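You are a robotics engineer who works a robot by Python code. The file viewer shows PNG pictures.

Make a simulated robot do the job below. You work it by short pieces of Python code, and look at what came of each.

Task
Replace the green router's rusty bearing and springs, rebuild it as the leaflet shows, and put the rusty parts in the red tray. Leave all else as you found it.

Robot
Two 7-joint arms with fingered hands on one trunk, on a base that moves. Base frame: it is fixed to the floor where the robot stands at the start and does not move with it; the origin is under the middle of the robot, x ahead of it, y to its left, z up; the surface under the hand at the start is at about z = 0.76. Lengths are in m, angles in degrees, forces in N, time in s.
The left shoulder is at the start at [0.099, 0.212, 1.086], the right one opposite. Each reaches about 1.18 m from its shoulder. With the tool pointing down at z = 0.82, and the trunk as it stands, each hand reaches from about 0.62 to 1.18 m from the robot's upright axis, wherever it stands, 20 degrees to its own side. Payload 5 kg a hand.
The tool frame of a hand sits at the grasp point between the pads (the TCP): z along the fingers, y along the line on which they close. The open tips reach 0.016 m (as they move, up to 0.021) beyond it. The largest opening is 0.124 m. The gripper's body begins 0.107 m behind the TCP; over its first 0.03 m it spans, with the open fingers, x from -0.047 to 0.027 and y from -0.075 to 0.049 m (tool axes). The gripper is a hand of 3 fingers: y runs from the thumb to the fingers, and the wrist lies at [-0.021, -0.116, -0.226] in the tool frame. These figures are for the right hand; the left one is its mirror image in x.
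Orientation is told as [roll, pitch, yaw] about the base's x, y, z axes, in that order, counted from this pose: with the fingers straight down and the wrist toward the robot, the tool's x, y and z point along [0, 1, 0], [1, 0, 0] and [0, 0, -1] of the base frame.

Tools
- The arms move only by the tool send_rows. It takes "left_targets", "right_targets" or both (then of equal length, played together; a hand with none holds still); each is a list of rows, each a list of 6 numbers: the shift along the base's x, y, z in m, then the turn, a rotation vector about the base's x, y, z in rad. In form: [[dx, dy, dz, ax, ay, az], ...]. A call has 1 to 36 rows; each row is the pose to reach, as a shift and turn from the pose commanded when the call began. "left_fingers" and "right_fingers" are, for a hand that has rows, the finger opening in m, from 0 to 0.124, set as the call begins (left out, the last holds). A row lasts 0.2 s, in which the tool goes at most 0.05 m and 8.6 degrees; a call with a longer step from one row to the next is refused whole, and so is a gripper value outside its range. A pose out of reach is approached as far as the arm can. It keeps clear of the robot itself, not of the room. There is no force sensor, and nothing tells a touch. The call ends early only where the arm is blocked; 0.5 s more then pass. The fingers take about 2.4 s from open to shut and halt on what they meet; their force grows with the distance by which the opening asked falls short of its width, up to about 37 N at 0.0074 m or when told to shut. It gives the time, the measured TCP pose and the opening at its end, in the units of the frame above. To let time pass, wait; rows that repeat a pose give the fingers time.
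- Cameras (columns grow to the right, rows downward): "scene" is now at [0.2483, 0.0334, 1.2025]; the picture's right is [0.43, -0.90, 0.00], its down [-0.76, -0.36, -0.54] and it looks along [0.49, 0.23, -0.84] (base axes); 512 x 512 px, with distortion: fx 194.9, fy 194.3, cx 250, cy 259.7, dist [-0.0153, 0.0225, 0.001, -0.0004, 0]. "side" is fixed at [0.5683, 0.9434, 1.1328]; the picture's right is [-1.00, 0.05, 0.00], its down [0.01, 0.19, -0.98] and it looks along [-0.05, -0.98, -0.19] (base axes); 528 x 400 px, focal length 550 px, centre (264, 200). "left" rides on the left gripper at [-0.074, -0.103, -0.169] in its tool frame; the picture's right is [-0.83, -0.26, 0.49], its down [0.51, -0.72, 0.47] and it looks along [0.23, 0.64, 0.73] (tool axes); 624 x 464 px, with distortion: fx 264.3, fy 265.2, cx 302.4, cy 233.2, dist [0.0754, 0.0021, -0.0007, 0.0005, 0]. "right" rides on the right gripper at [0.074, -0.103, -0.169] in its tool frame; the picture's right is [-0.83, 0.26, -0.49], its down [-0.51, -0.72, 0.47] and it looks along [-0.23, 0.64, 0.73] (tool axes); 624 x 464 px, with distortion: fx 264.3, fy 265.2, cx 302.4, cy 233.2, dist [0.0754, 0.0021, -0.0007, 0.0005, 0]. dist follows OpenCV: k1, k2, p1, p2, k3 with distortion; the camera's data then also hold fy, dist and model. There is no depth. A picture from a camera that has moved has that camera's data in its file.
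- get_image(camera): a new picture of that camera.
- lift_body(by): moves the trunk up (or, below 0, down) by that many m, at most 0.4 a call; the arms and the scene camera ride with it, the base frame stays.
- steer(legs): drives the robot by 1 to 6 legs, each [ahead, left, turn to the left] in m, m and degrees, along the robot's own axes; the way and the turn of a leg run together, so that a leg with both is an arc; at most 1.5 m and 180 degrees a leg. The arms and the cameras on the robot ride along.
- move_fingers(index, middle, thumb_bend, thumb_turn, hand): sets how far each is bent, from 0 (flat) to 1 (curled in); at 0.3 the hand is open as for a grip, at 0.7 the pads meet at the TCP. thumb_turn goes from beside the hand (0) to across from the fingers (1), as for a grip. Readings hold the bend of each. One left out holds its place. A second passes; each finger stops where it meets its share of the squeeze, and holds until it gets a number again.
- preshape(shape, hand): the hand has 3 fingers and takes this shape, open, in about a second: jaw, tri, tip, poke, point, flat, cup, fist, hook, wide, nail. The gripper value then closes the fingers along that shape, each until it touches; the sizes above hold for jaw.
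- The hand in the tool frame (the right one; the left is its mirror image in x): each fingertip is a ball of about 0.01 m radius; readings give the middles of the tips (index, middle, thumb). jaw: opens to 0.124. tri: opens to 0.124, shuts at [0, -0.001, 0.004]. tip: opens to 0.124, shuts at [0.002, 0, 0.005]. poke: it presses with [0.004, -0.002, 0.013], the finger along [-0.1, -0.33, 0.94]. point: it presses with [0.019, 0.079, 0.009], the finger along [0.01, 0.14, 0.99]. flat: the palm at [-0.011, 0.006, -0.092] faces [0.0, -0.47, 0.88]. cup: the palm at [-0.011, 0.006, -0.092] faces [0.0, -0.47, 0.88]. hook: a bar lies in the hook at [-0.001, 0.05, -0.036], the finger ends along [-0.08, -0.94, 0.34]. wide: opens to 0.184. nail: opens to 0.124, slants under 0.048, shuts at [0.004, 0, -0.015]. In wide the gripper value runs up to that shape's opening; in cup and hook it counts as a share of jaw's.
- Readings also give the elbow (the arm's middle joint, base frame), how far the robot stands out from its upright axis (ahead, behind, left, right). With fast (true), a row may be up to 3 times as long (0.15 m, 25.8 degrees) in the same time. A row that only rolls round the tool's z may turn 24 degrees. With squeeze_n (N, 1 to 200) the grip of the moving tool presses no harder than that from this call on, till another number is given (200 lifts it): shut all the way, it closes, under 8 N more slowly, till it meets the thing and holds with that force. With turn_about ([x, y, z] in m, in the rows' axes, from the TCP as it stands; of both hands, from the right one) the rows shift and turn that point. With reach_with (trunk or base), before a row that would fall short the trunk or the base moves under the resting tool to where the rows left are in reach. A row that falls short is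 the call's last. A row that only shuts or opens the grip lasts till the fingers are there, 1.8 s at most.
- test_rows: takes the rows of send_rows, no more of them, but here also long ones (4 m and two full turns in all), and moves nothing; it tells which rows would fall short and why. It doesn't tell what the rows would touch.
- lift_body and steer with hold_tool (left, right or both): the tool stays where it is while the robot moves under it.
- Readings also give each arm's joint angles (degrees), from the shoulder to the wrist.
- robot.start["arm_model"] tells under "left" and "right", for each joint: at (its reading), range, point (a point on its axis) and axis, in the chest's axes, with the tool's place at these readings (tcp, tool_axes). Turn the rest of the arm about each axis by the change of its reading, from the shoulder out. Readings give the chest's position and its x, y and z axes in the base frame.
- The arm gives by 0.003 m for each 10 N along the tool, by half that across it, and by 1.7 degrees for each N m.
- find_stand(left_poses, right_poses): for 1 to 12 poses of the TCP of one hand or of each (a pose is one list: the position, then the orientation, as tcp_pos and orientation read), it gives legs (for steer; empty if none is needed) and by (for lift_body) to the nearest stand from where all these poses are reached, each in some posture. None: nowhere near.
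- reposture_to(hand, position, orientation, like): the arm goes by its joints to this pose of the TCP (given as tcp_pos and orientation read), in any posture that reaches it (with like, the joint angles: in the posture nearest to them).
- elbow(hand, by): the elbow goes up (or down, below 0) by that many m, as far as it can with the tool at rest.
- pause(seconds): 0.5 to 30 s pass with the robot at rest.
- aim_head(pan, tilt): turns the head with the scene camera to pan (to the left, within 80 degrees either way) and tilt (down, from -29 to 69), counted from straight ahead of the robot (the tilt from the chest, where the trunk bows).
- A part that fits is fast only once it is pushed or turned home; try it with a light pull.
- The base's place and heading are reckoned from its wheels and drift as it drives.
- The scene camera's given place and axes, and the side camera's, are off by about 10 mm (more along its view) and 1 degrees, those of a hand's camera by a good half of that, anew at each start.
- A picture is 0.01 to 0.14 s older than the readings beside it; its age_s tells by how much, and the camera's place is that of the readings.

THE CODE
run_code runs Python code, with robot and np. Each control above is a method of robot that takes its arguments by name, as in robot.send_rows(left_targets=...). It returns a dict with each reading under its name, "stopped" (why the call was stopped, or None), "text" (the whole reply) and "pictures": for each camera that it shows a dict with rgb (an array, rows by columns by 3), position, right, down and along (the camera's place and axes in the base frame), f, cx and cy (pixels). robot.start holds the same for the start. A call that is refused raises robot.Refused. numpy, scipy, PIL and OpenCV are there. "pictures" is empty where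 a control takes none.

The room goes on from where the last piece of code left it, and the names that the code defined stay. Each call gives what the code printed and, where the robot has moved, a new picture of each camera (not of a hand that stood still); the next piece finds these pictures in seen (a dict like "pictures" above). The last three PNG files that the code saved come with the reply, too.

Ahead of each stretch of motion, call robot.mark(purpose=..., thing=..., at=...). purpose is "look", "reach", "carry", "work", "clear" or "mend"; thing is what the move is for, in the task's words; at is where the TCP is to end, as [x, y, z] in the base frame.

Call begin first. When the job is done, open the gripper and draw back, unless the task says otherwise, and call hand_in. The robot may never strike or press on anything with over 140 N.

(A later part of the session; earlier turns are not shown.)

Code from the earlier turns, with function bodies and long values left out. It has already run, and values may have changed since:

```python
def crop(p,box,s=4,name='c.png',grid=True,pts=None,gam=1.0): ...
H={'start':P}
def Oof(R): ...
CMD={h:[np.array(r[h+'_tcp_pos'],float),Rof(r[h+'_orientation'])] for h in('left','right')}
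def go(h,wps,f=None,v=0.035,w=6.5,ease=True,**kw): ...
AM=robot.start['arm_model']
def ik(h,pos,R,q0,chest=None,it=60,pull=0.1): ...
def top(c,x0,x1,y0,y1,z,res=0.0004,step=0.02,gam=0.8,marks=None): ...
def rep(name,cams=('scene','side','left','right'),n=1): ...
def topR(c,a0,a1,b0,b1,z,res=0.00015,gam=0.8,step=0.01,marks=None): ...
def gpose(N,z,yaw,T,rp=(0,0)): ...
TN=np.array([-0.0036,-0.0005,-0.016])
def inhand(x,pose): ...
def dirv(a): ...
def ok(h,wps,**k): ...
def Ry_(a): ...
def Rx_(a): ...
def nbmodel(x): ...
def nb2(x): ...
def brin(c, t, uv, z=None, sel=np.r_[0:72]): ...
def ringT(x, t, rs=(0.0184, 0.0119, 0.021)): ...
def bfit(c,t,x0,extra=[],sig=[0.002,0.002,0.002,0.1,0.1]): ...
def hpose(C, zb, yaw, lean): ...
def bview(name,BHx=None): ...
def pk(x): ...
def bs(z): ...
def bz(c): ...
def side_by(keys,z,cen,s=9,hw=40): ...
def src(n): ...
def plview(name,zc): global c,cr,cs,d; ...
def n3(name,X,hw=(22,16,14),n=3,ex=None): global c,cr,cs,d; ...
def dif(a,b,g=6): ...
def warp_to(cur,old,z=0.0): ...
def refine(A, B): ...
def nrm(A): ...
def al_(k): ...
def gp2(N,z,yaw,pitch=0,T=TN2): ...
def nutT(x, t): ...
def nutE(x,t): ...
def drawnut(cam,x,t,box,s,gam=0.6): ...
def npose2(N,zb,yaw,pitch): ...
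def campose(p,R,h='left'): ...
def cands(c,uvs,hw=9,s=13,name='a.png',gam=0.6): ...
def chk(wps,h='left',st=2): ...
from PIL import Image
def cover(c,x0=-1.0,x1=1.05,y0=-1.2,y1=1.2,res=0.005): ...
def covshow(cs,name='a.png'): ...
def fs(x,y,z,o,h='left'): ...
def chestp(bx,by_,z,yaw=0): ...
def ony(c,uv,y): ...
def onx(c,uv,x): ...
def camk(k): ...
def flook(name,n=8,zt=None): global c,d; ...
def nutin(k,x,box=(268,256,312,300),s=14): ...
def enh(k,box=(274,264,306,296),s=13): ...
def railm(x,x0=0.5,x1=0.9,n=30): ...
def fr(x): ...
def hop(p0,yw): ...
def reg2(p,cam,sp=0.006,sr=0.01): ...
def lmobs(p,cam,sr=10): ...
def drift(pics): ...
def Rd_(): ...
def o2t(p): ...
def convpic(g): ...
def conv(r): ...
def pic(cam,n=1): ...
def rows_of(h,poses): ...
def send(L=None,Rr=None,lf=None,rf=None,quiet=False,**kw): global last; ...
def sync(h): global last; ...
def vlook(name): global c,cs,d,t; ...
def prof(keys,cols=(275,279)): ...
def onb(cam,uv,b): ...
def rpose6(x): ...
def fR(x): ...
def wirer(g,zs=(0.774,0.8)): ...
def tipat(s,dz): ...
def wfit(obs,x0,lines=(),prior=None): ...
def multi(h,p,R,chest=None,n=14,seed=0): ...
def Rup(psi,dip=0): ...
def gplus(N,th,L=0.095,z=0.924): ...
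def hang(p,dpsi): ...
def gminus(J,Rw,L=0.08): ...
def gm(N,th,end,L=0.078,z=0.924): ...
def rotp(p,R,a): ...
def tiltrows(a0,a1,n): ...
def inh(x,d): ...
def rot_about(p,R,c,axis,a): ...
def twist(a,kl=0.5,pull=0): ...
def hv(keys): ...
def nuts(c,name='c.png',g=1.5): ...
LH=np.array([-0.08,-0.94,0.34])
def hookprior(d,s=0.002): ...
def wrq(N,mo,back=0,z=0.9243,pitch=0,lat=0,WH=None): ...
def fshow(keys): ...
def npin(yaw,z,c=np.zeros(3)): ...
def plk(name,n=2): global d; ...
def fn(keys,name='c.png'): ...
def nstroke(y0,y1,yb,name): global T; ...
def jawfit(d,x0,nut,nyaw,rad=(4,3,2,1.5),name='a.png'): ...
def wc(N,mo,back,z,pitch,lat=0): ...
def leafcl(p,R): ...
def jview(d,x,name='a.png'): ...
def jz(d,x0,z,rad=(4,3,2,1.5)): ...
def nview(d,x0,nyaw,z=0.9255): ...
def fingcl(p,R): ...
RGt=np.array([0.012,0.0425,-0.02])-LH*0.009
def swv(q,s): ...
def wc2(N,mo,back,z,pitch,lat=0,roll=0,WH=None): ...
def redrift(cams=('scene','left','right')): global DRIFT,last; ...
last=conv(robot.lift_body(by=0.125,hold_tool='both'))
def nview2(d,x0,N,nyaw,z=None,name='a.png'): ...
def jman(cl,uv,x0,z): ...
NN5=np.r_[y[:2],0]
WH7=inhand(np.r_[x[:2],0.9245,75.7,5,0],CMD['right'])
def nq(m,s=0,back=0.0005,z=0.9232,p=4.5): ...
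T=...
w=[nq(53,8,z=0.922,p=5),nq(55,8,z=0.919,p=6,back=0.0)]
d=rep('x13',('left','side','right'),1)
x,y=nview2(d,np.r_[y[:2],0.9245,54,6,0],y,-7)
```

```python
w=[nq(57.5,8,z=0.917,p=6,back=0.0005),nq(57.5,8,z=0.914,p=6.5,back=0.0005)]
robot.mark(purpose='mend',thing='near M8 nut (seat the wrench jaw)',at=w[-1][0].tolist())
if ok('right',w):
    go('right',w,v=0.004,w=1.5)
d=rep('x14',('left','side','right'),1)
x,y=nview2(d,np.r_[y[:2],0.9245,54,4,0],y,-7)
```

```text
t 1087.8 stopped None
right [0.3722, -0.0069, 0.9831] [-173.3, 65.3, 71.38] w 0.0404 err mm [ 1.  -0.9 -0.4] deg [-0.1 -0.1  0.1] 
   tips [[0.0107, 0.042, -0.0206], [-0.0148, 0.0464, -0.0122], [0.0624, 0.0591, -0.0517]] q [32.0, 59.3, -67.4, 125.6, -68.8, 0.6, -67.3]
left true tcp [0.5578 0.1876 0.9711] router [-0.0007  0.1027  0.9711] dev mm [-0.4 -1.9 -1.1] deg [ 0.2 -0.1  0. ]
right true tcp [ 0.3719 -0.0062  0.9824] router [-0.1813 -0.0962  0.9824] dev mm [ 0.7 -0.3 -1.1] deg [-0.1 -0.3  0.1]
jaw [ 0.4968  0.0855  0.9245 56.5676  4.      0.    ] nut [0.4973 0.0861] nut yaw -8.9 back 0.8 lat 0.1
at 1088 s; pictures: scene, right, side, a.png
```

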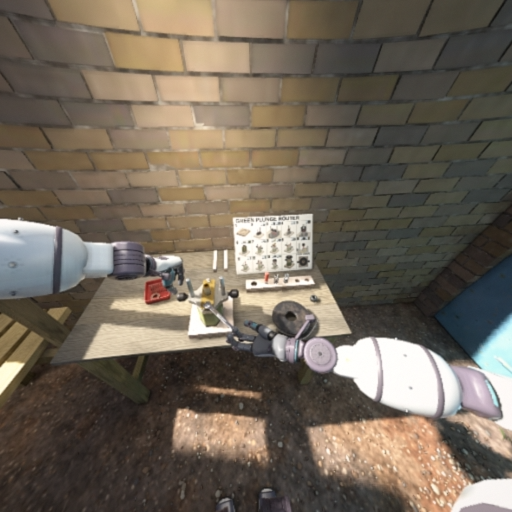

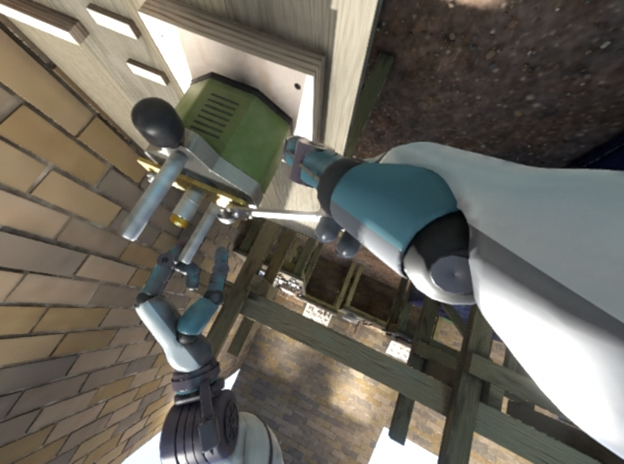

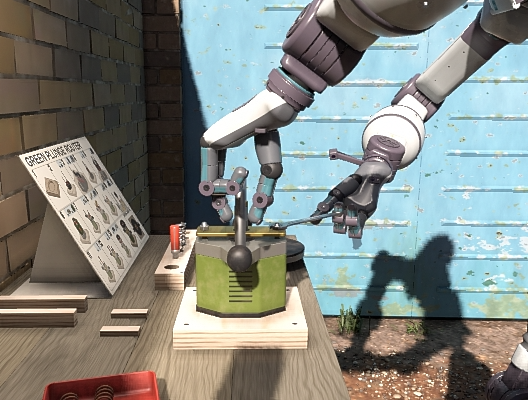

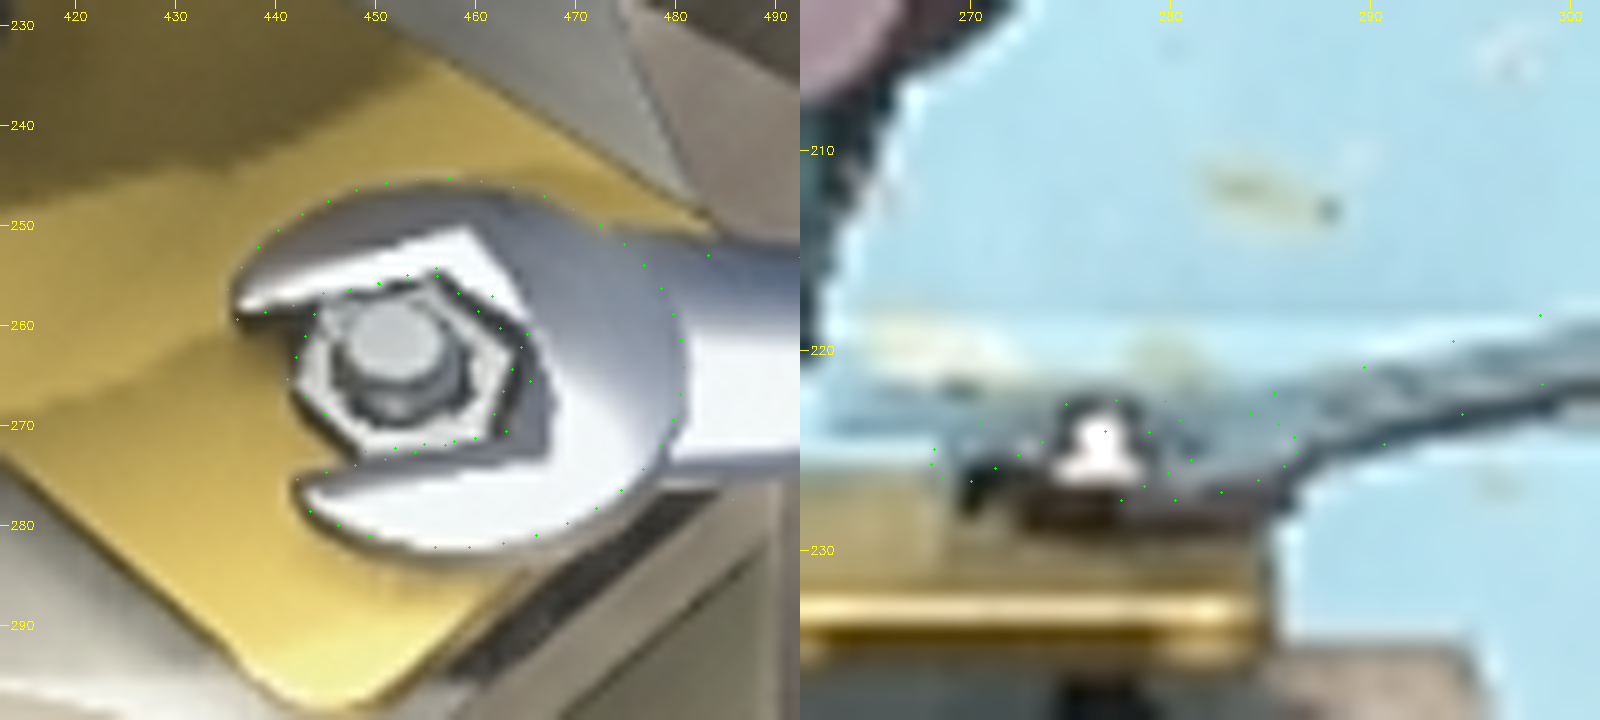

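```python
w=[nq(53,9,z=0.913,p=6.5),nq(49,10.5,z=0.913,p=6.5),nq(46,12,z=0.913,p=6.5)]
robot.mark(purpose='work',thing='near M8 nut (tighten with the wrench)',at=w[-1][0].tolist())
if ok('right',w):
    go('right',w,v=0.004,w=1.3)
d=rep('x15',('left','side','right'),1)
x,y=nview2(d,np.r_[y[:2],0.9245,48,4,0],y,-9)
T=[topR(H[k]['leftc'],-0.058-0.018,-0.058+0.018,-0.018,0.018,0.9275,res=0.00007,gam=1.0,step=0.005) for k in ('x12','x14','x15')]
Image.fromarray(np.hstack(T)).save('b.png')
Image.fromarray(np.hstack([crop(H[k]['side'],(185,165,305,325),5,None) for k in ('x14','x15')])).save('c.png')
```

```text
t 1090.3 stopped None
right [0.3586, 0.0129, 0.9801] [-177.3, 66.4, 59.38] w 0.0399 err mm [ 3.9 -7.9 -2.4] deg [-1.6 -0.8 -0.7] 
   tips [[0.0132, 0.0407, -0.0194], [-0.0148, 0.0464, -0.0122], [0.0624, 0.0591, -0.0517]] q [48.4, 57.8, -91.5, 129.5, -53.4, -22.0, -81.8]
left true tcp [0.5588 0.1861 0.9712] router [0.0004 0.1012 0.9712] dev mm [ 0.7 -3.4 -1. ] deg [ 0.3  0.  -0. ]
right true tcp [0.3592 0.0122 0.98  ] router [-0.1945 -0.078   0.98  ] dev mm [ 4.4 -8.6 -2.5] deg [-1.6 -0.9 -0.5]
jaw [ 0.4965  0.0862  0.9245 50.7126  4.      0.    ] nut [0.4973 0.0861] nut yaw -7.0 back 0.4 lat 0.7
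at 1090 s; pictures: scene, right, side, a.png, b.png, c.png
```

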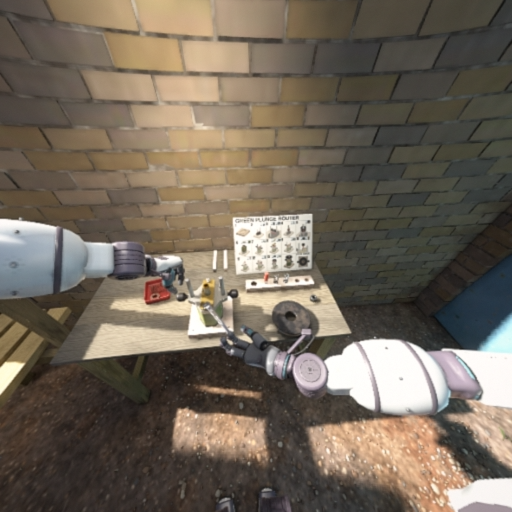

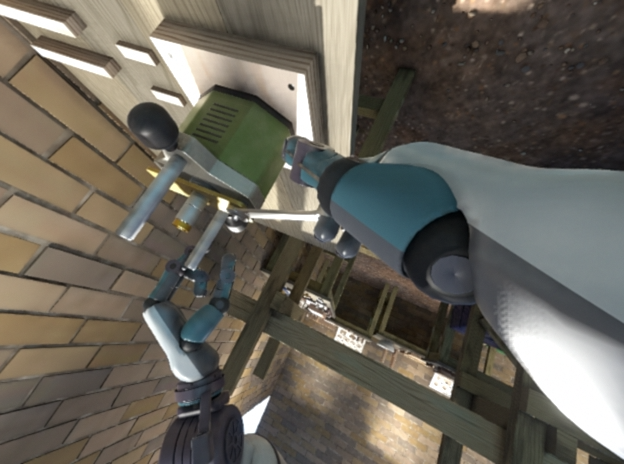

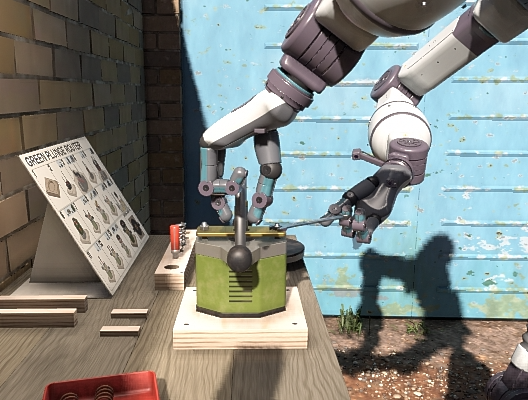

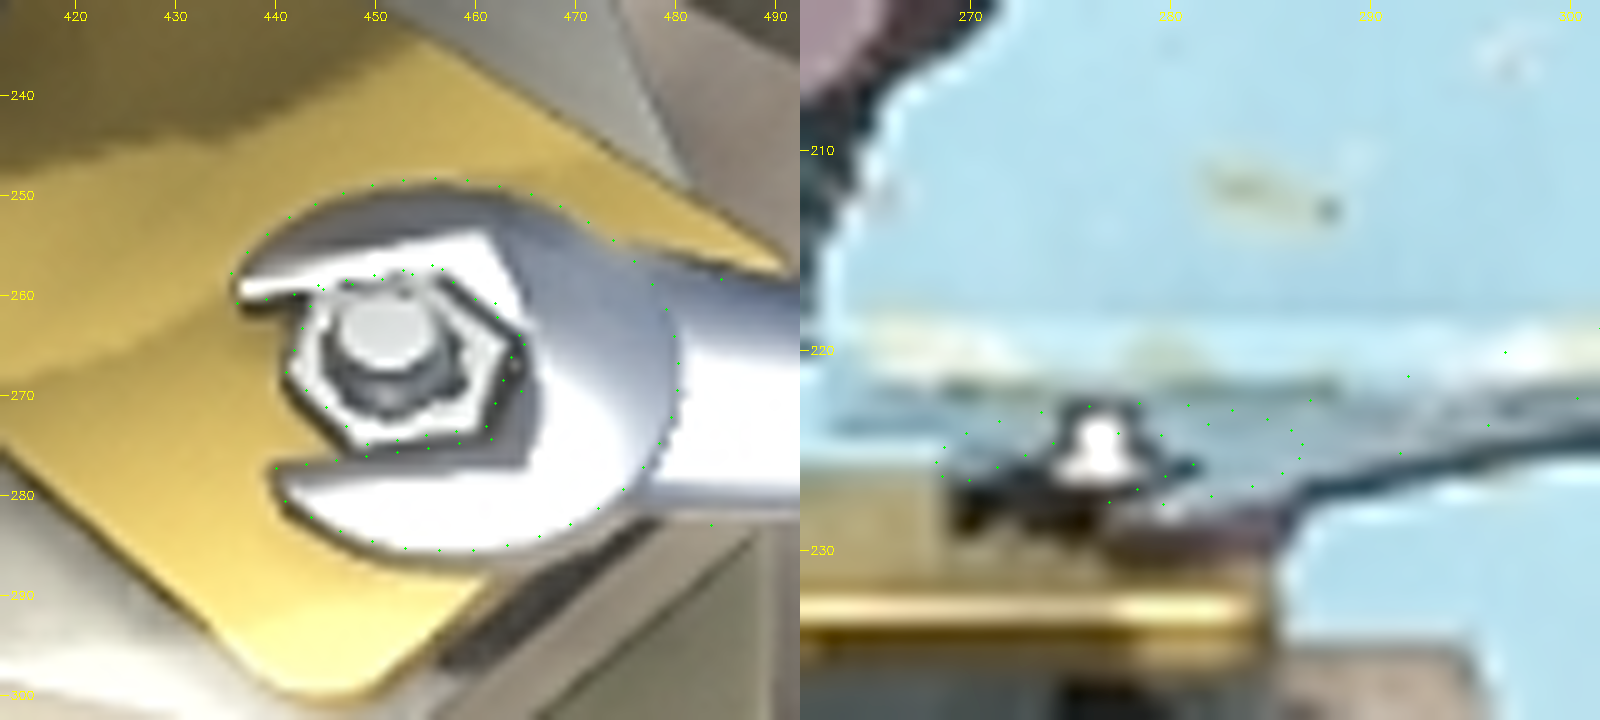

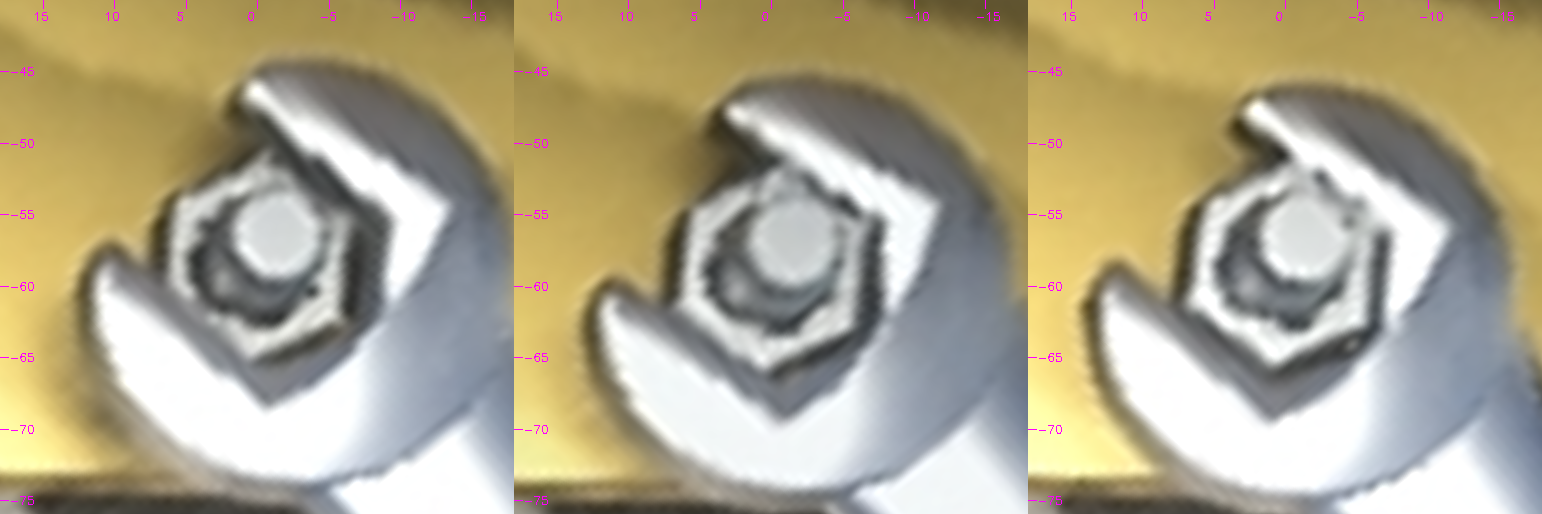

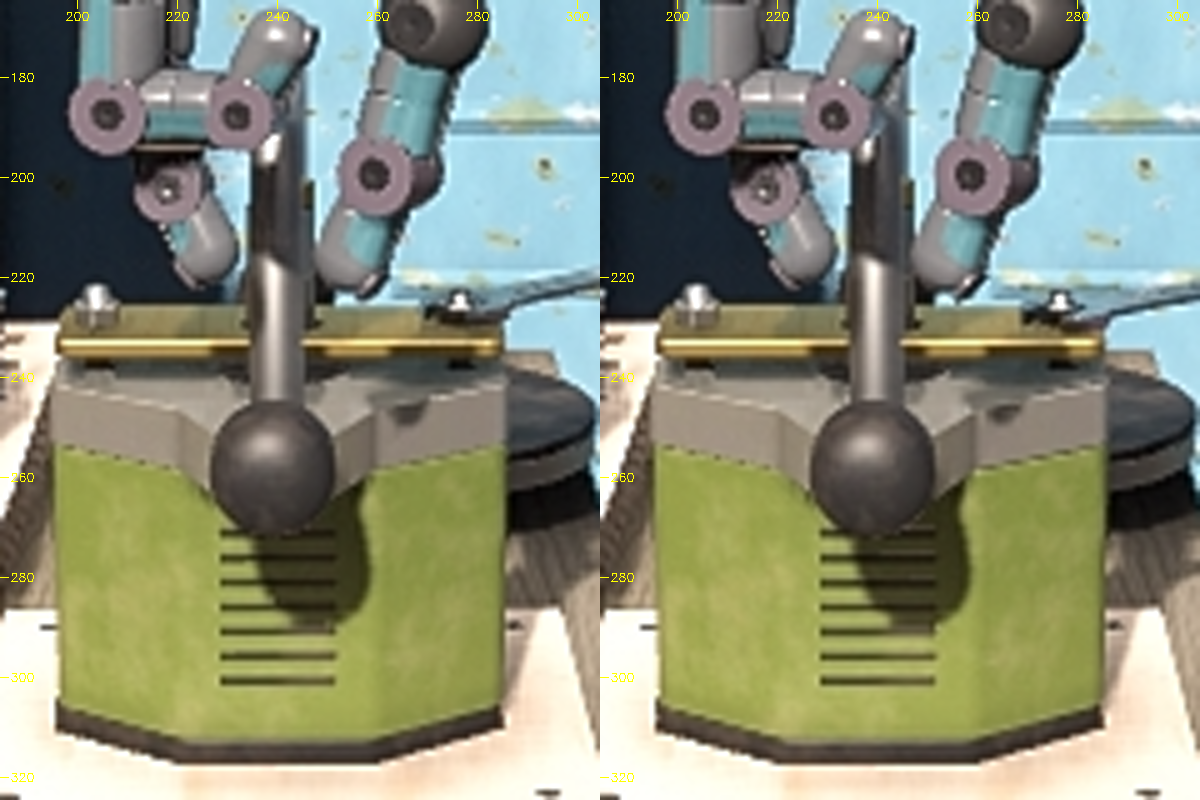

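```python
w=[nq(44.3,12.5,z=0.9135,p=6.5)]
if ok('right',w):
    go('right',w,v=0.002,w=0.7)
d=rep('x16',('left','side','right'),2)
x,y=nview2(d,np.r_[y[:2],0.9245,49,4,0],y,-8)
T=[topR(H[k]['leftc'],-0.058-0.018,-0.058+0.018,-0.018,0.018,0.9275,res=0.00007,gam=1.0,step=0.005) for k in ('x14','x15','x16')]
Image.fromarray(np.hstack(T)).save('b.png')
Image.fromarray(np.hstack([crop(H[k]['side'],(185,165,305,325),5,None) for k in ('x15','x16')])).save('c.png')
```

```text
t 1091.7 stopped None
right [0.3585, 0.014, 0.9809] [-178.2, 66.7, 57.38] w 0.04 err mm [  5.7 -11.1  -2.1] deg [-2.  -0.9 -0.7] 
   tips [[0.0125, 0.0409, -0.0195], [-0.0148, 0.0464, -0.0122], [0.0624, 0.0591, -0.0517]] q [49.1, 57.3, -92.6, 130.0, -51.4, -24.4, -84.0]
left true tcp [0.5589 0.1856 0.9718] router [0.0005 0.1007 0.9718] dev mm [ 0.8 -3.9 -0.4] deg [ 0.4  0.1 -0. ]
right true tcp [0.359  0.0138 0.9798] router [-0.1947 -0.0765  0.9798] dev mm [  6.2 -11.3  -3.2] deg [-2.  -1.1 -0.5]
jaw [ 0.4964  0.0869  0.9245 49.8271  4.      0.    ] nut [0.497  0.0869] nut yaw -9.0 back 0.3 lat 0.5
at 1092 s; pictures: scene, side, a.png, b.png, c.png
```

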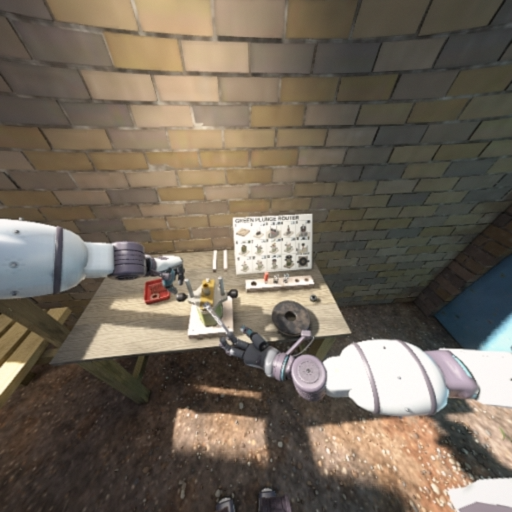

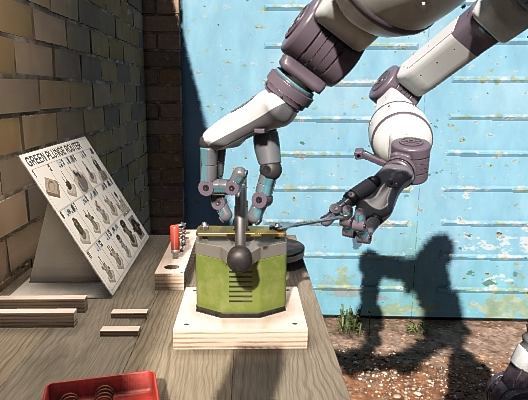

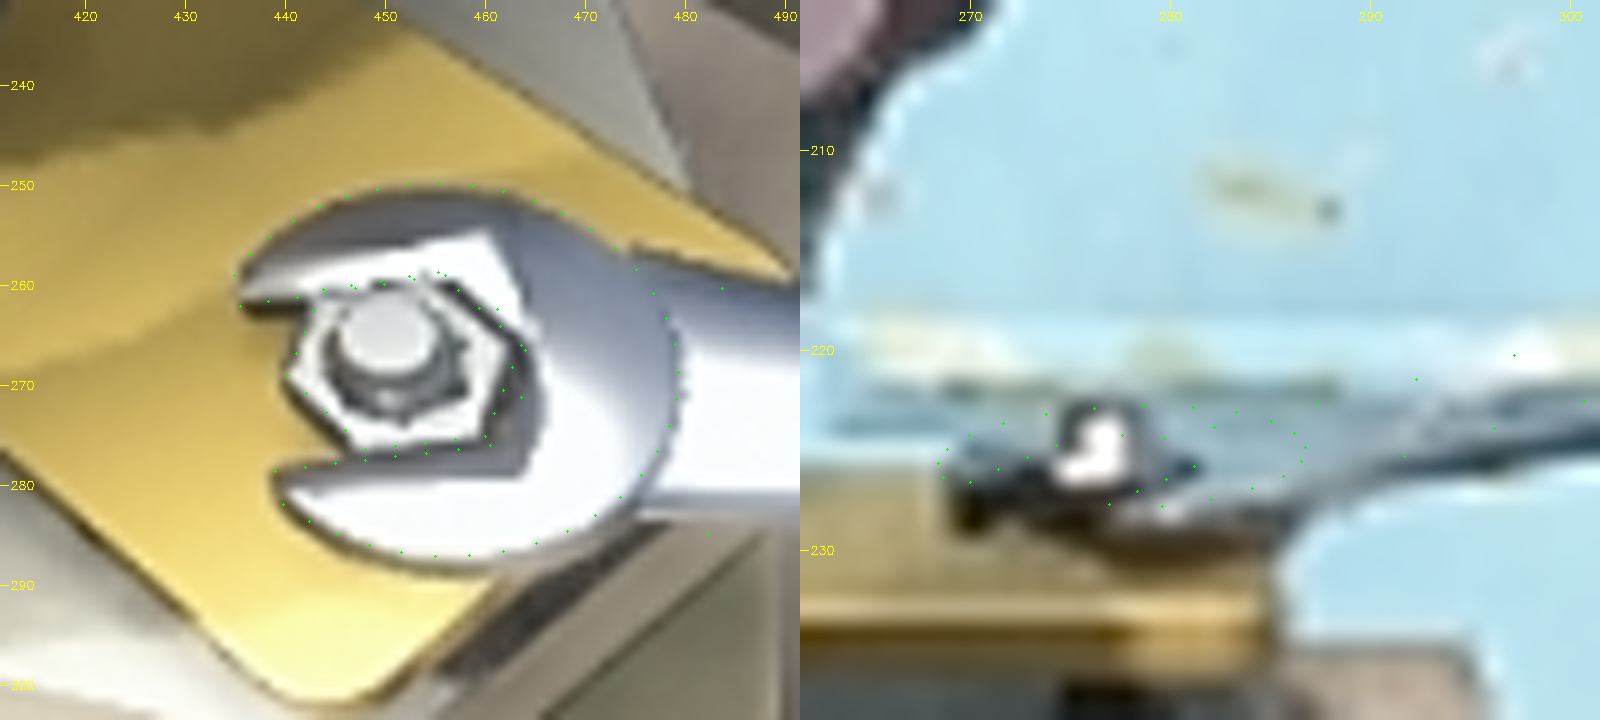

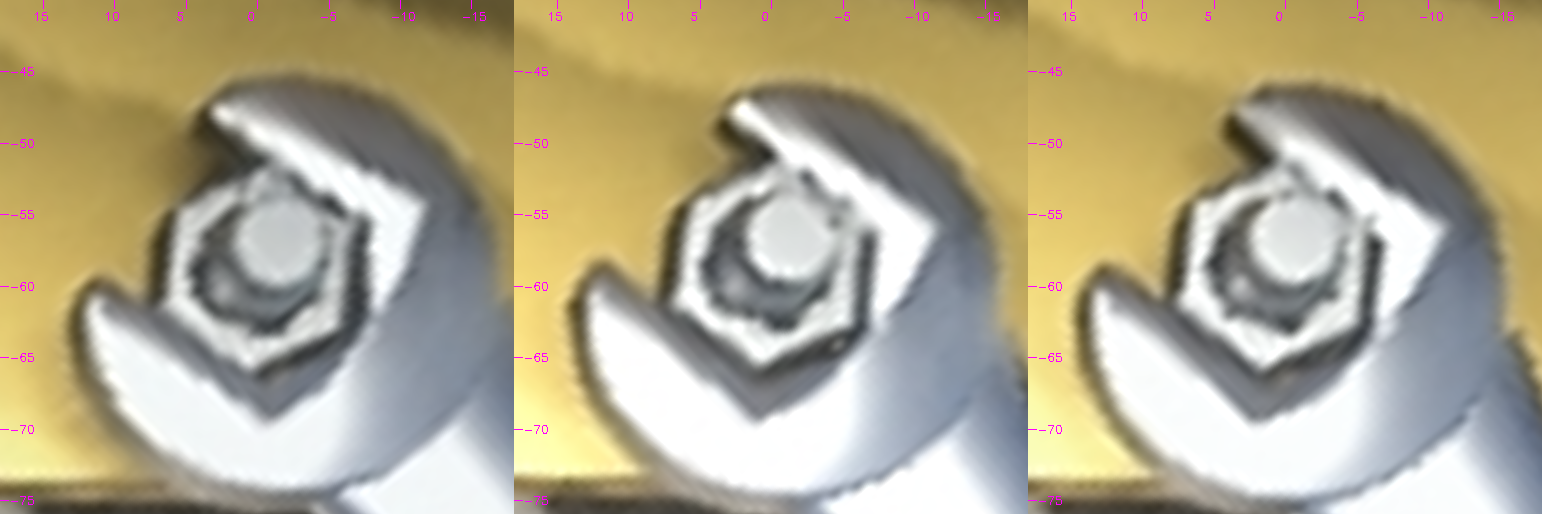

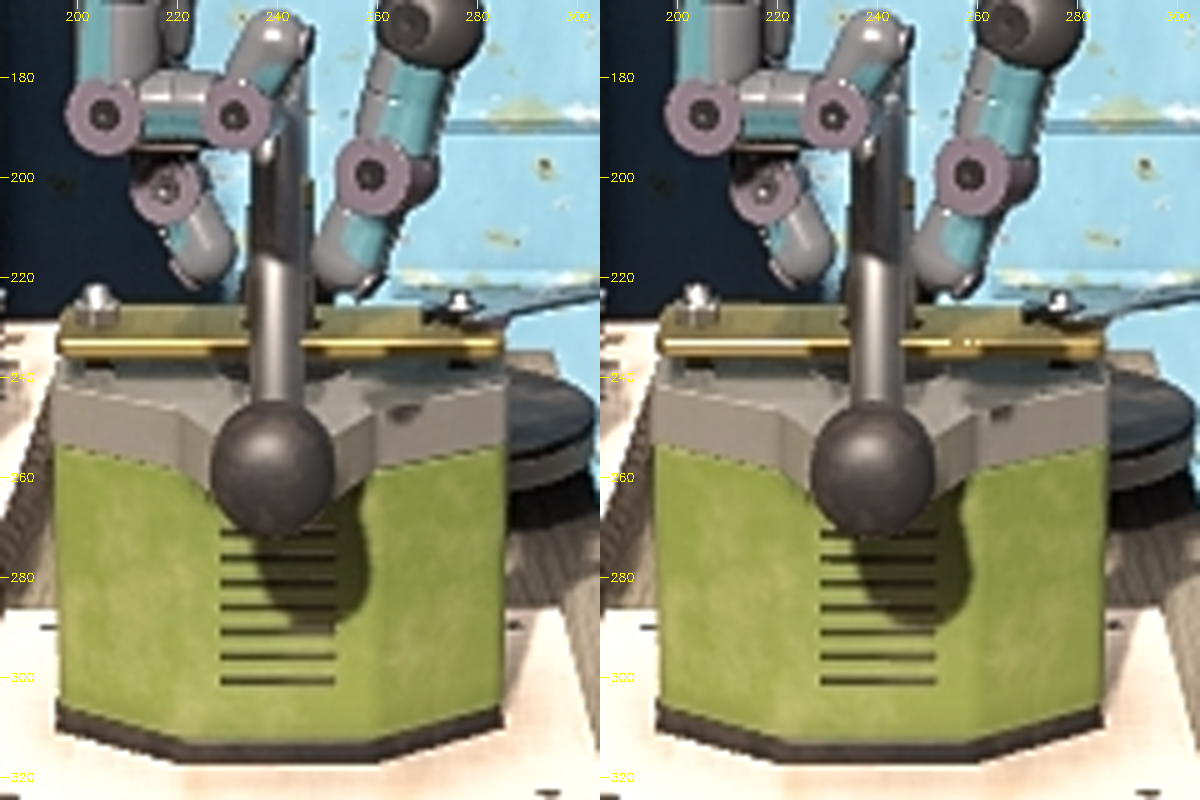

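```python
w=[nq(52,10,z=0.915,p=6.5),nq(56.5,9,z=0.917,p=6.5,back=0.002),nq(56.5,9,z=0.921,p=6.5,back=0.012),nq(56.5,9,z=0.926,p=7,back=0.03),nq(57,9,z=0.935,p=8,back=0.045)]
robot.mark(purpose='clear',thing='wrench (off the near nut)',at=w[-1][0].tolist())
if ok('right',w):
    go('right',w,v=0.007,w=2)
d=rep('x17',('left','side','right','scene'),2)
nuts(d['leftc'],'a.png',1.0)
```

```text
t 1095.0 stopped None
right [0.3471, -0.0406, 1.0086] [-171.4, 66.6, 73.48] w 0.0399 err mm [-0.4  0.4  0. ] deg [-0.1 -0.  -0. ] 
   tips [[0.011, 0.0419, -0.0194], [-0.0148, 0.0464, -0.0122], [0.0624, 0.0591, -0.0517]] q [26.1, 65.5, -60.5, 131.0, -73.0, 3.2, -61.5]
left true tcp [0.5581 0.188  0.9716] router [-0.0004  0.1031  0.9716] dev mm [-0.1 -1.5 -0.6] deg [ 0.3 -0.1 -0.1]
right true tcp [ 0.3472 -0.0413  1.0078] router [-0.205  -0.1319  1.0078] dev mm [-0.3 -0.3 -0.8] deg [-0.1 -0.1  0.1]
at 1095 s; pictures: scene, right, side, a.png
```

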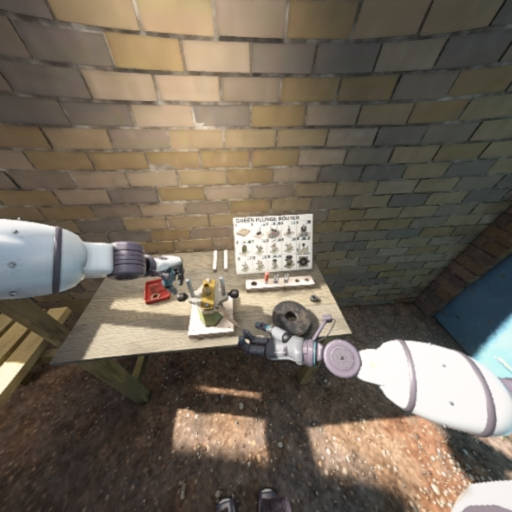

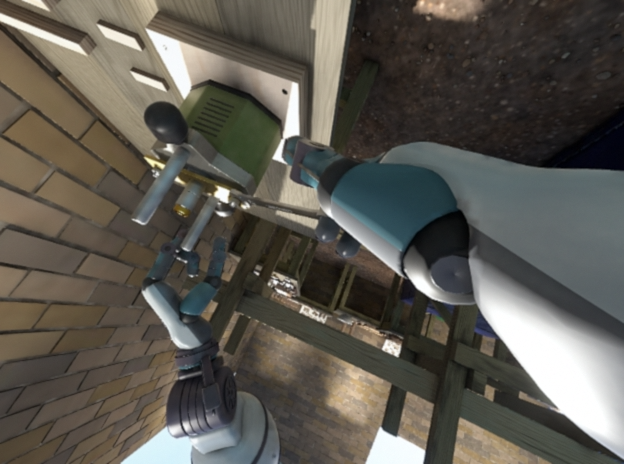

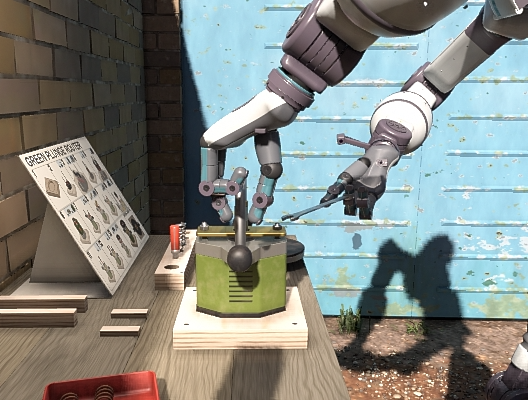

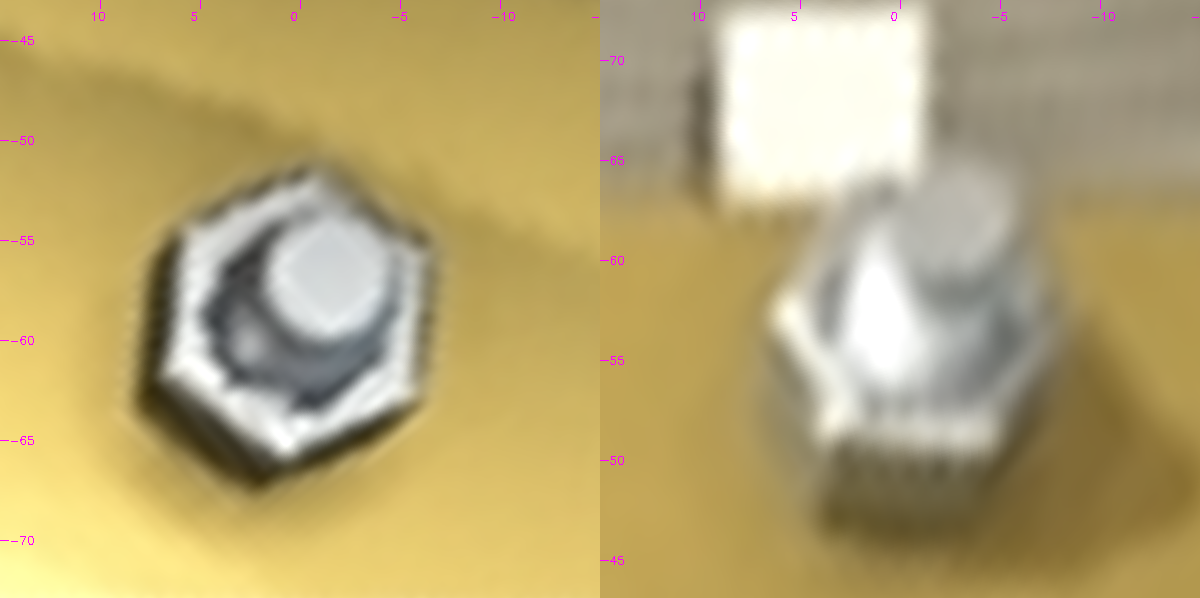

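```python
print(TN)
A=top(d['scenec'],0.36,0.64,-0.36,0.08,0.7604,res=0.0006,step=0.02) if False else None
for k in ('x17',):
    pass
```

```text
[-0.0036 -0.0005 -0.016 ]
at 1095 s; pictures: none, as the robot has not moved
```

```python
T=[top(d[c],0.36,0.64,-0.30,0.12,0.7604,res=0.0008,step=0.04) for c in ('scenec','rightc','leftc')]
Image.fromarray(np.hstack(T)).save('a.png')
Image.fromarray(d['left']['rgb']).save('b.png')
crop(d['rightc'],(230,0,460,200),5,'c.png',gam=0.7)
```

```text
at 1095 s; pictures: a.png, b.png, c.png
```

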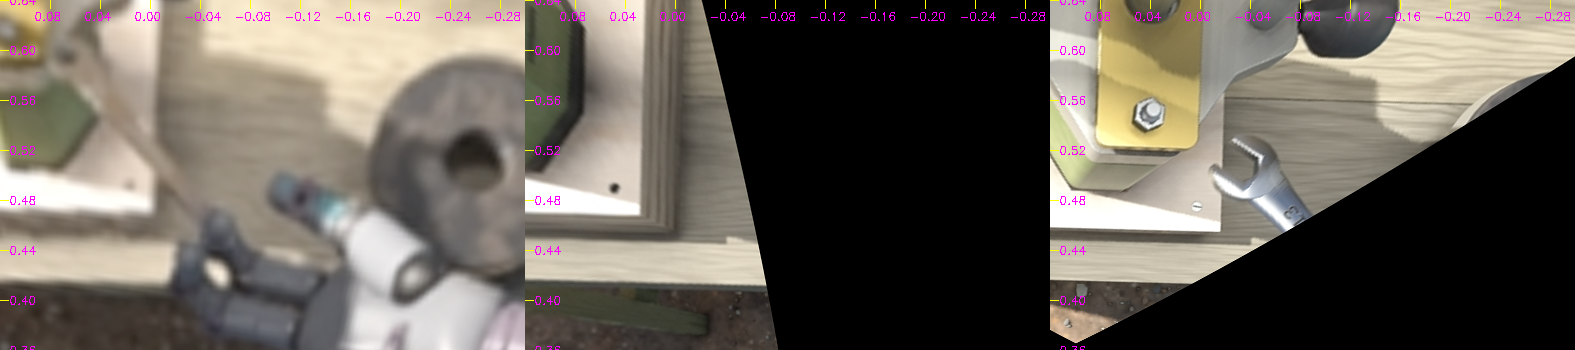

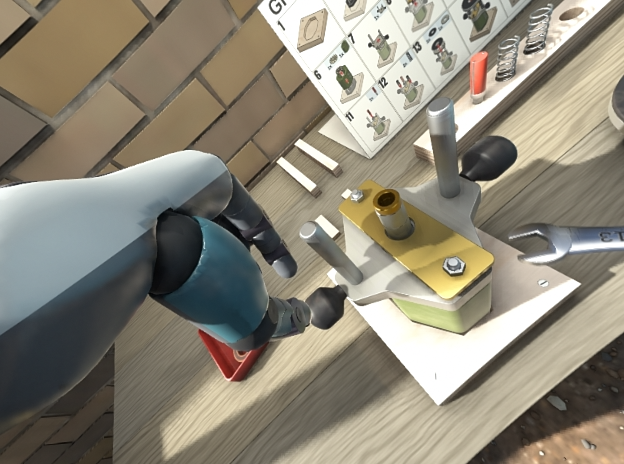

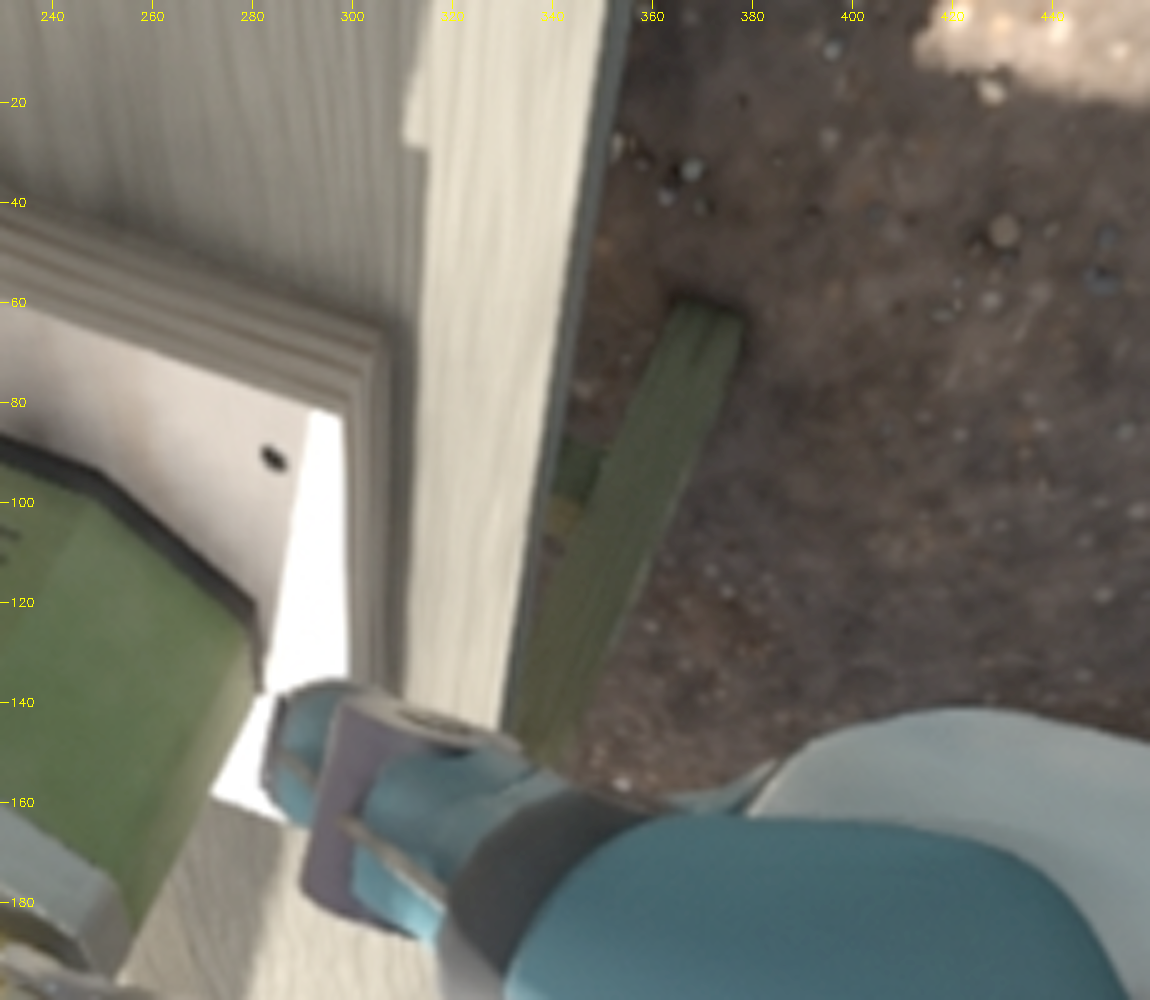

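```python
Ln=LH/np.linalg.norm(LH);e1_=np.array([0,0,1.])-Ln*Ln[2];e1_/=np.linalg.norm(e1_);e2_=np.cross(Ln,e1_)
def Rlink(psi,lean=0):
    Rw=np.c_[dirv(psi),dirv(psi+90),[0,0,1]]@Ry_(lean);return Rw@np.c_[e1_,e2_,Ln].T
def lpose(ring,psi,lean=0):
    R=Rlink(psi,lean);return np.array(ring)-R@RGt,R
cp0=np.array(last['chest position']);cR0=np.array(last['chest axes']).T
CH={'hi':(cp0,cR0),'mid':(np.array([-0.034,0,1.238]),Ry_(28.1))}
for k in H:
    r=H[k].get('r',{})
    if 'chest position' in r and abs(r['chest position'][2]-1.135)<0.01: CH['low']=(np.array(r['chest position']),np.array(r['chest axes']).T);break
print(CH.get('low'))
for ck,ch in CH.items():
    for psi in (20,30):
        q=np.array(last['right_joint angles'])
        for t in np.linspace(0,1,8):
            p,R=lpose(np.array([0.37,-0.04,0.95])*(1-t)+t*np.array([0.396,-0.09,0.745]),65*(1-t)+psi*t);q,e,mg,pts=ik('right',p,R,q,ch)
        print(ck,psi,q.round(0),round(e,3),round(mg),'elb',pts[3].round(2),'wr',pts[5].round(2),p.round(3),np.round(Oof(R)))
    for y0,y1 in ((90,-10),(-90,-190)):
        q=np.array(last['left_joint angles'])
        for t in np.linspace(0,1,10):
            p,R=gpose(np.array([0.56,0.19])*(1-t)+t*np.array([0.47,-0.09]),0.97-0.2*t,-18*(1-t)+y0*t,TN);q,e,mg,pts=ik('left',p,R,q,ch)
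        print('  left',y0,q.round(0),round(e,3),round(mg),'elb',pts[3].round(2),'wr',pts[5].round(2))
        for t in np.linspace(0,1,10):
            p,R=gpose(np.array([0.578,0.362])*t+(1-t)*np.array([0.47,-0.09]),0.78,y1*t+y0*(1-t),TN);q,e,mg,pts=ik('left',p,R,q,ch)
        print('    home',y1,q.round(0),round(e,3),round(mg))
```

```text
(array([-0.011 ,  0.0003,  1.1261]), array([[ 0.8216,  0.0026,  0.57  ],
       [-0.0021,  1.    , -0.0015],
       [-0.57  ,  0.0001,  0.8216]]))
hi 20 [ 24.  47. -78. 112. -62. -47. -73.] 0.0 32 elb [ 0.02 -0.53  1.02] wr [ 0.16 -0.16  0.84] [ 0.397 -0.081  0.802] [-167.   70.   34.]
hi 30 [ 25.  51. -78. 111. -68. -35. -67.] 0.0 33 elb [ 0.02 -0.56  1.05] wr [ 0.17 -0.2   0.84] [ 0.395 -0.081  0.802] [-167.   70.   44.]
  left 90 [-66. 147.  56. 101.  81. -89. 172.] 0.475 0 elb [0.34 0.45 1.44] wr [0.55 0.12 1.23]
    home -10 [-66. 141.  19.  93. -11. -20. 139.] 0.083 0
  left -90 [-66. 147.  37.  97.  24.   3.  56.] 0.358 0 elb [0.33 0.46 1.43] wr [0.54 0.23 1.11]
    home -190 [-66. 147.  30.  62. -44.  76.   5.] 0.27 0
mid 20 [ 41.  54. -78. 133. -52. -55. -87.] 0.0 11 elb [ 0.06 -0.58  0.93] wr [ 0.16 -0.16  0.84] [ 0.397 -0.081  0.802] [-167.   70.   34.]
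mid 30 [ 43.  59. -78. 133. -53. -43. -84.] 0.0 11 elb [ 0.06 -0.61  0.97] wr [ 0.17 -0.2   0.84] [ 0.395 -0.081  0.802] [-167.   70.   44.]
  left 90 [ -66.  147.   74.  106.   80. -110.  172.] 0.298 0 elb [0.4  0.44 1.19] wr [0.54 0.04 1.06]
    home -10 [-37. 123.  23. 112.  25. -25.  91.] 0.0 24
  left -90 [-66. 147.  65. 108.  84. -29. -13.] 0.061 0 elb [0.4  0.45 1.18] wr [0.51 0.06 0.99]
    home -190 [ -57.  140.   50.   80.  116.  -89. -160.] 0.0 7
low 20 [ 57.  58. -84. 144. -43. -66. -95.] 0.058 0 elb [ 0.12 -0.6   0.85] wr [ 0.17 -0.16  0.81] [ 0.397 -0.081  0.802] [-167.   70.   34.]
low 30 [ 60.  65. -83. 144. -41. -51. -93.] 0.055 0 elb [ 0.11 -0.63  0.9 ] wr [ 0.19 -0.21  0.81] [ 0.395 -0.081  0.802] [-167.   70.   44.]
  left 90 [ -63.  147.   82.  112.   88. -115.  172.] 0.256 0 elb [0.42 0.44 1.05] wr [0.53 0.02 0.98]
    home -10 [-16. 111.  26. 121.  51. -35.  61.] 0.0 23
  left -90 [-52. 147.  69. 117.  88. -35.  -7.] 0.008 0 elb [0.43 0.44 1.12] wr [0.5  0.03 0.98]
    home -190 [ -41.  134.   53.   90.  117.  -97. -155.] 0.0 13
at 1095 s; pictures: none, as the robot has not moved
```

```python
rng=np.random.default_rng(0)
def sols(h,p,R,ch,n=40):
    lo,hi=np.array(AM[h]['range']).T;o=[]
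    for i in range(n):
        q,e,mg,pts=ik(h,p,R,lo+(hi-lo)*rng.uniform(.1,.9,7),ch,it=70)
        if e<1e-3 and not any(np.abs(q-s[0]).max()<25 for s in o): o.append((q,mg,pts))
    return sorted(o,key=lambda s:-s[1])
for ck in ('hi','mid'):
  for h in ('left','right'):
    for y0,y1 in ((90,-10),(-90,-190)):
        p,R=gpose(np.array([0.47,-0.09]),0.771,y0,TN)
        for q,mg,pts in sols(h,p,R,CH[ck],14)[:3]:
            q0=q.copy();mm=mg;ee=0
            for t in np.linspace(0,1,10):
                p2,R2=gpose(np.array([0.578,0.362])*t+(1-t)*np.array([0.47,-0.09])-[0.13*np.sin(np.pi*t),0],0.771+0.05*np.sin(np.pi*t),y1*t+y0*(1-t),TN);q,e,m2,pt2=ik(h,p2,R2,q,CH[ck],it=40);mm=min(mm,m2);ee=max(ee,e)
            print(ck,h,y0,q0.round(0),round(mg),'elb',pts[3].round(2),'-> ',q.round(0),round(mm),round(ee,3))
```

```text
hi left 90 [  80.   -0. -113.   76. -110.  101.   -5.] 14 elb [0.37 0.18 1.18] ->  [  71.   59.  -98.   92. -144.   29. -124.] 0 0.0
hi left 90 [  25.  -22.  -27.   76.  -48. -114.  109.] 1 elb [0.06 0.02 0.95] ->  [ 21.  33. -12.  92.  34. -58.   1.] 0 0.0
hi left -90 [  34.   11.  -39.   88. -128.   77.  127.] 34 elb [0.14 0.28 0.94] ->  [  80.   31. -104.   52.  -82.   96.   11.] 19 0.0
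hi left -90 [  56.   25.  -74.   88. -107.   53.  140.] 32 elb [0.25 0.39 1.05] ->  [  80.   31. -105.   52.  -81.   96.   11.] 19 0.0
hi left -90 [ 30.   5. -30.  88.  45. -83. -59.] 28 elb [0.11 0.24 0.92] ->  [  78.   31.  -99.   52.   94.  -98. -169.] 3 0.0
hi right 90 [  30.   29.  -34.   95. -114.   76.  120.] 39 elb [ 0.1  -0.42  0.97] ->  [  17.  -23.    4.   82. -164.   43.  172.] 0 0.364
hi right 90 [  94.   37. -131.   95.  131.  -18.  -72.] 16 elb [ 0.33 -0.47  1.29] ->  [ 59. -19. -78.  47.   7. -74.  84.] 4 0.0
hi right 90 [ 101.   31. -143.   95.  -17.   14.   83.] 4 elb [ 0.35 -0.44  1.33] ->  [ 63. -18. -86.  47.  14. -74.  88.] 1 0.0
hi right -90 [  85.   20. -118.   92. -114.   95.   -6.] 20 elb [ 0.37 -0.34  1.22] ->  [ 76. -18. -97.  13. -70.  92.  50.] 3 0.216
hi right -90 [  18.  -16.  -12.   92.  -53. -107.   91.] 7 elb [ 0.02 -0.07  0.92] ->  [ 71. -23.  50.  13. -41. -99. 172.] 0 0.386
hi right -90 [ 18. -16. -12.  92. 127. 107. -89.] 7 elb [ 0.02 -0.07  0.92] ->  [ 74. -21.  34.   2. 158.  96.  45.] 0 0.321
mid left -90 [ 69.  28. -61. 108.  66. -69. -27.] 36 elb [0.28 0.41 0.91] ->  [ 107.   45. -104.   80.  102. -101. -156.] 14 0.0
mid left -90 [ 98.  33. -97. 108.  78. -43. -16.] 36 elb [0.38 0.44 1.08] ->  [ 108.   45. -104.   80.  102. -101. -156.] 14 0.0
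mid left -90 [  58.   21.  -47.  108. -121.   80.  147.] 25 elb [0.23 0.36 0.85] ->  [ 110.   45. -108.   80.  -76.   99.   24.] 16 0.0
mid right 90 [ 63.  47. -54. 114.  78. -66. -40.] 30 elb [ 0.2  -0.54  0.96] ->  [ 79. -14. -76.  72.   9. -95.  84.] 9 0.0
mid right 90 [ 101.   53. -102.  114.   92.  -40.  -38.] 30 elb [ 0.29 -0.57  1.13] ->  [ 88. -13. -87.  72.  23. -92.  93.] 10 0.0
mid right 90 [ 85.  53. -82. 114. -93.  50. 142.] 30 elb [ 0.25 -0.57  1.06] ->  [  23.  -23.  -29.  100. -164.   65.  172.] 0 0.392
mid right -90 [ 118.   21. -122.  111. -101.   97.    3.] 18 elb [ 0.44 -0.36  1.21] ->  [100. -23. -99.   8. -65.  98.  51.] 0 0.102
mid right -90 [  33.  -23.  -13.  111.  -66. -115.   74.] 0 elb [ 0.05 -0.02  0.8 ] ->  [  70.  -23.   25.   70.  -67. -115.  172.] 0 0.76
mid right -90 [  32.  -23.  -13.  111.  114.  115. -106.] 0 elb [ 0.05 -0.02  0.8 ] ->  [ 76. -23.   8.  41. 164. 115.  44.] 0 0.706
at 1095 s; pictures: none, as the robot has not moved
```

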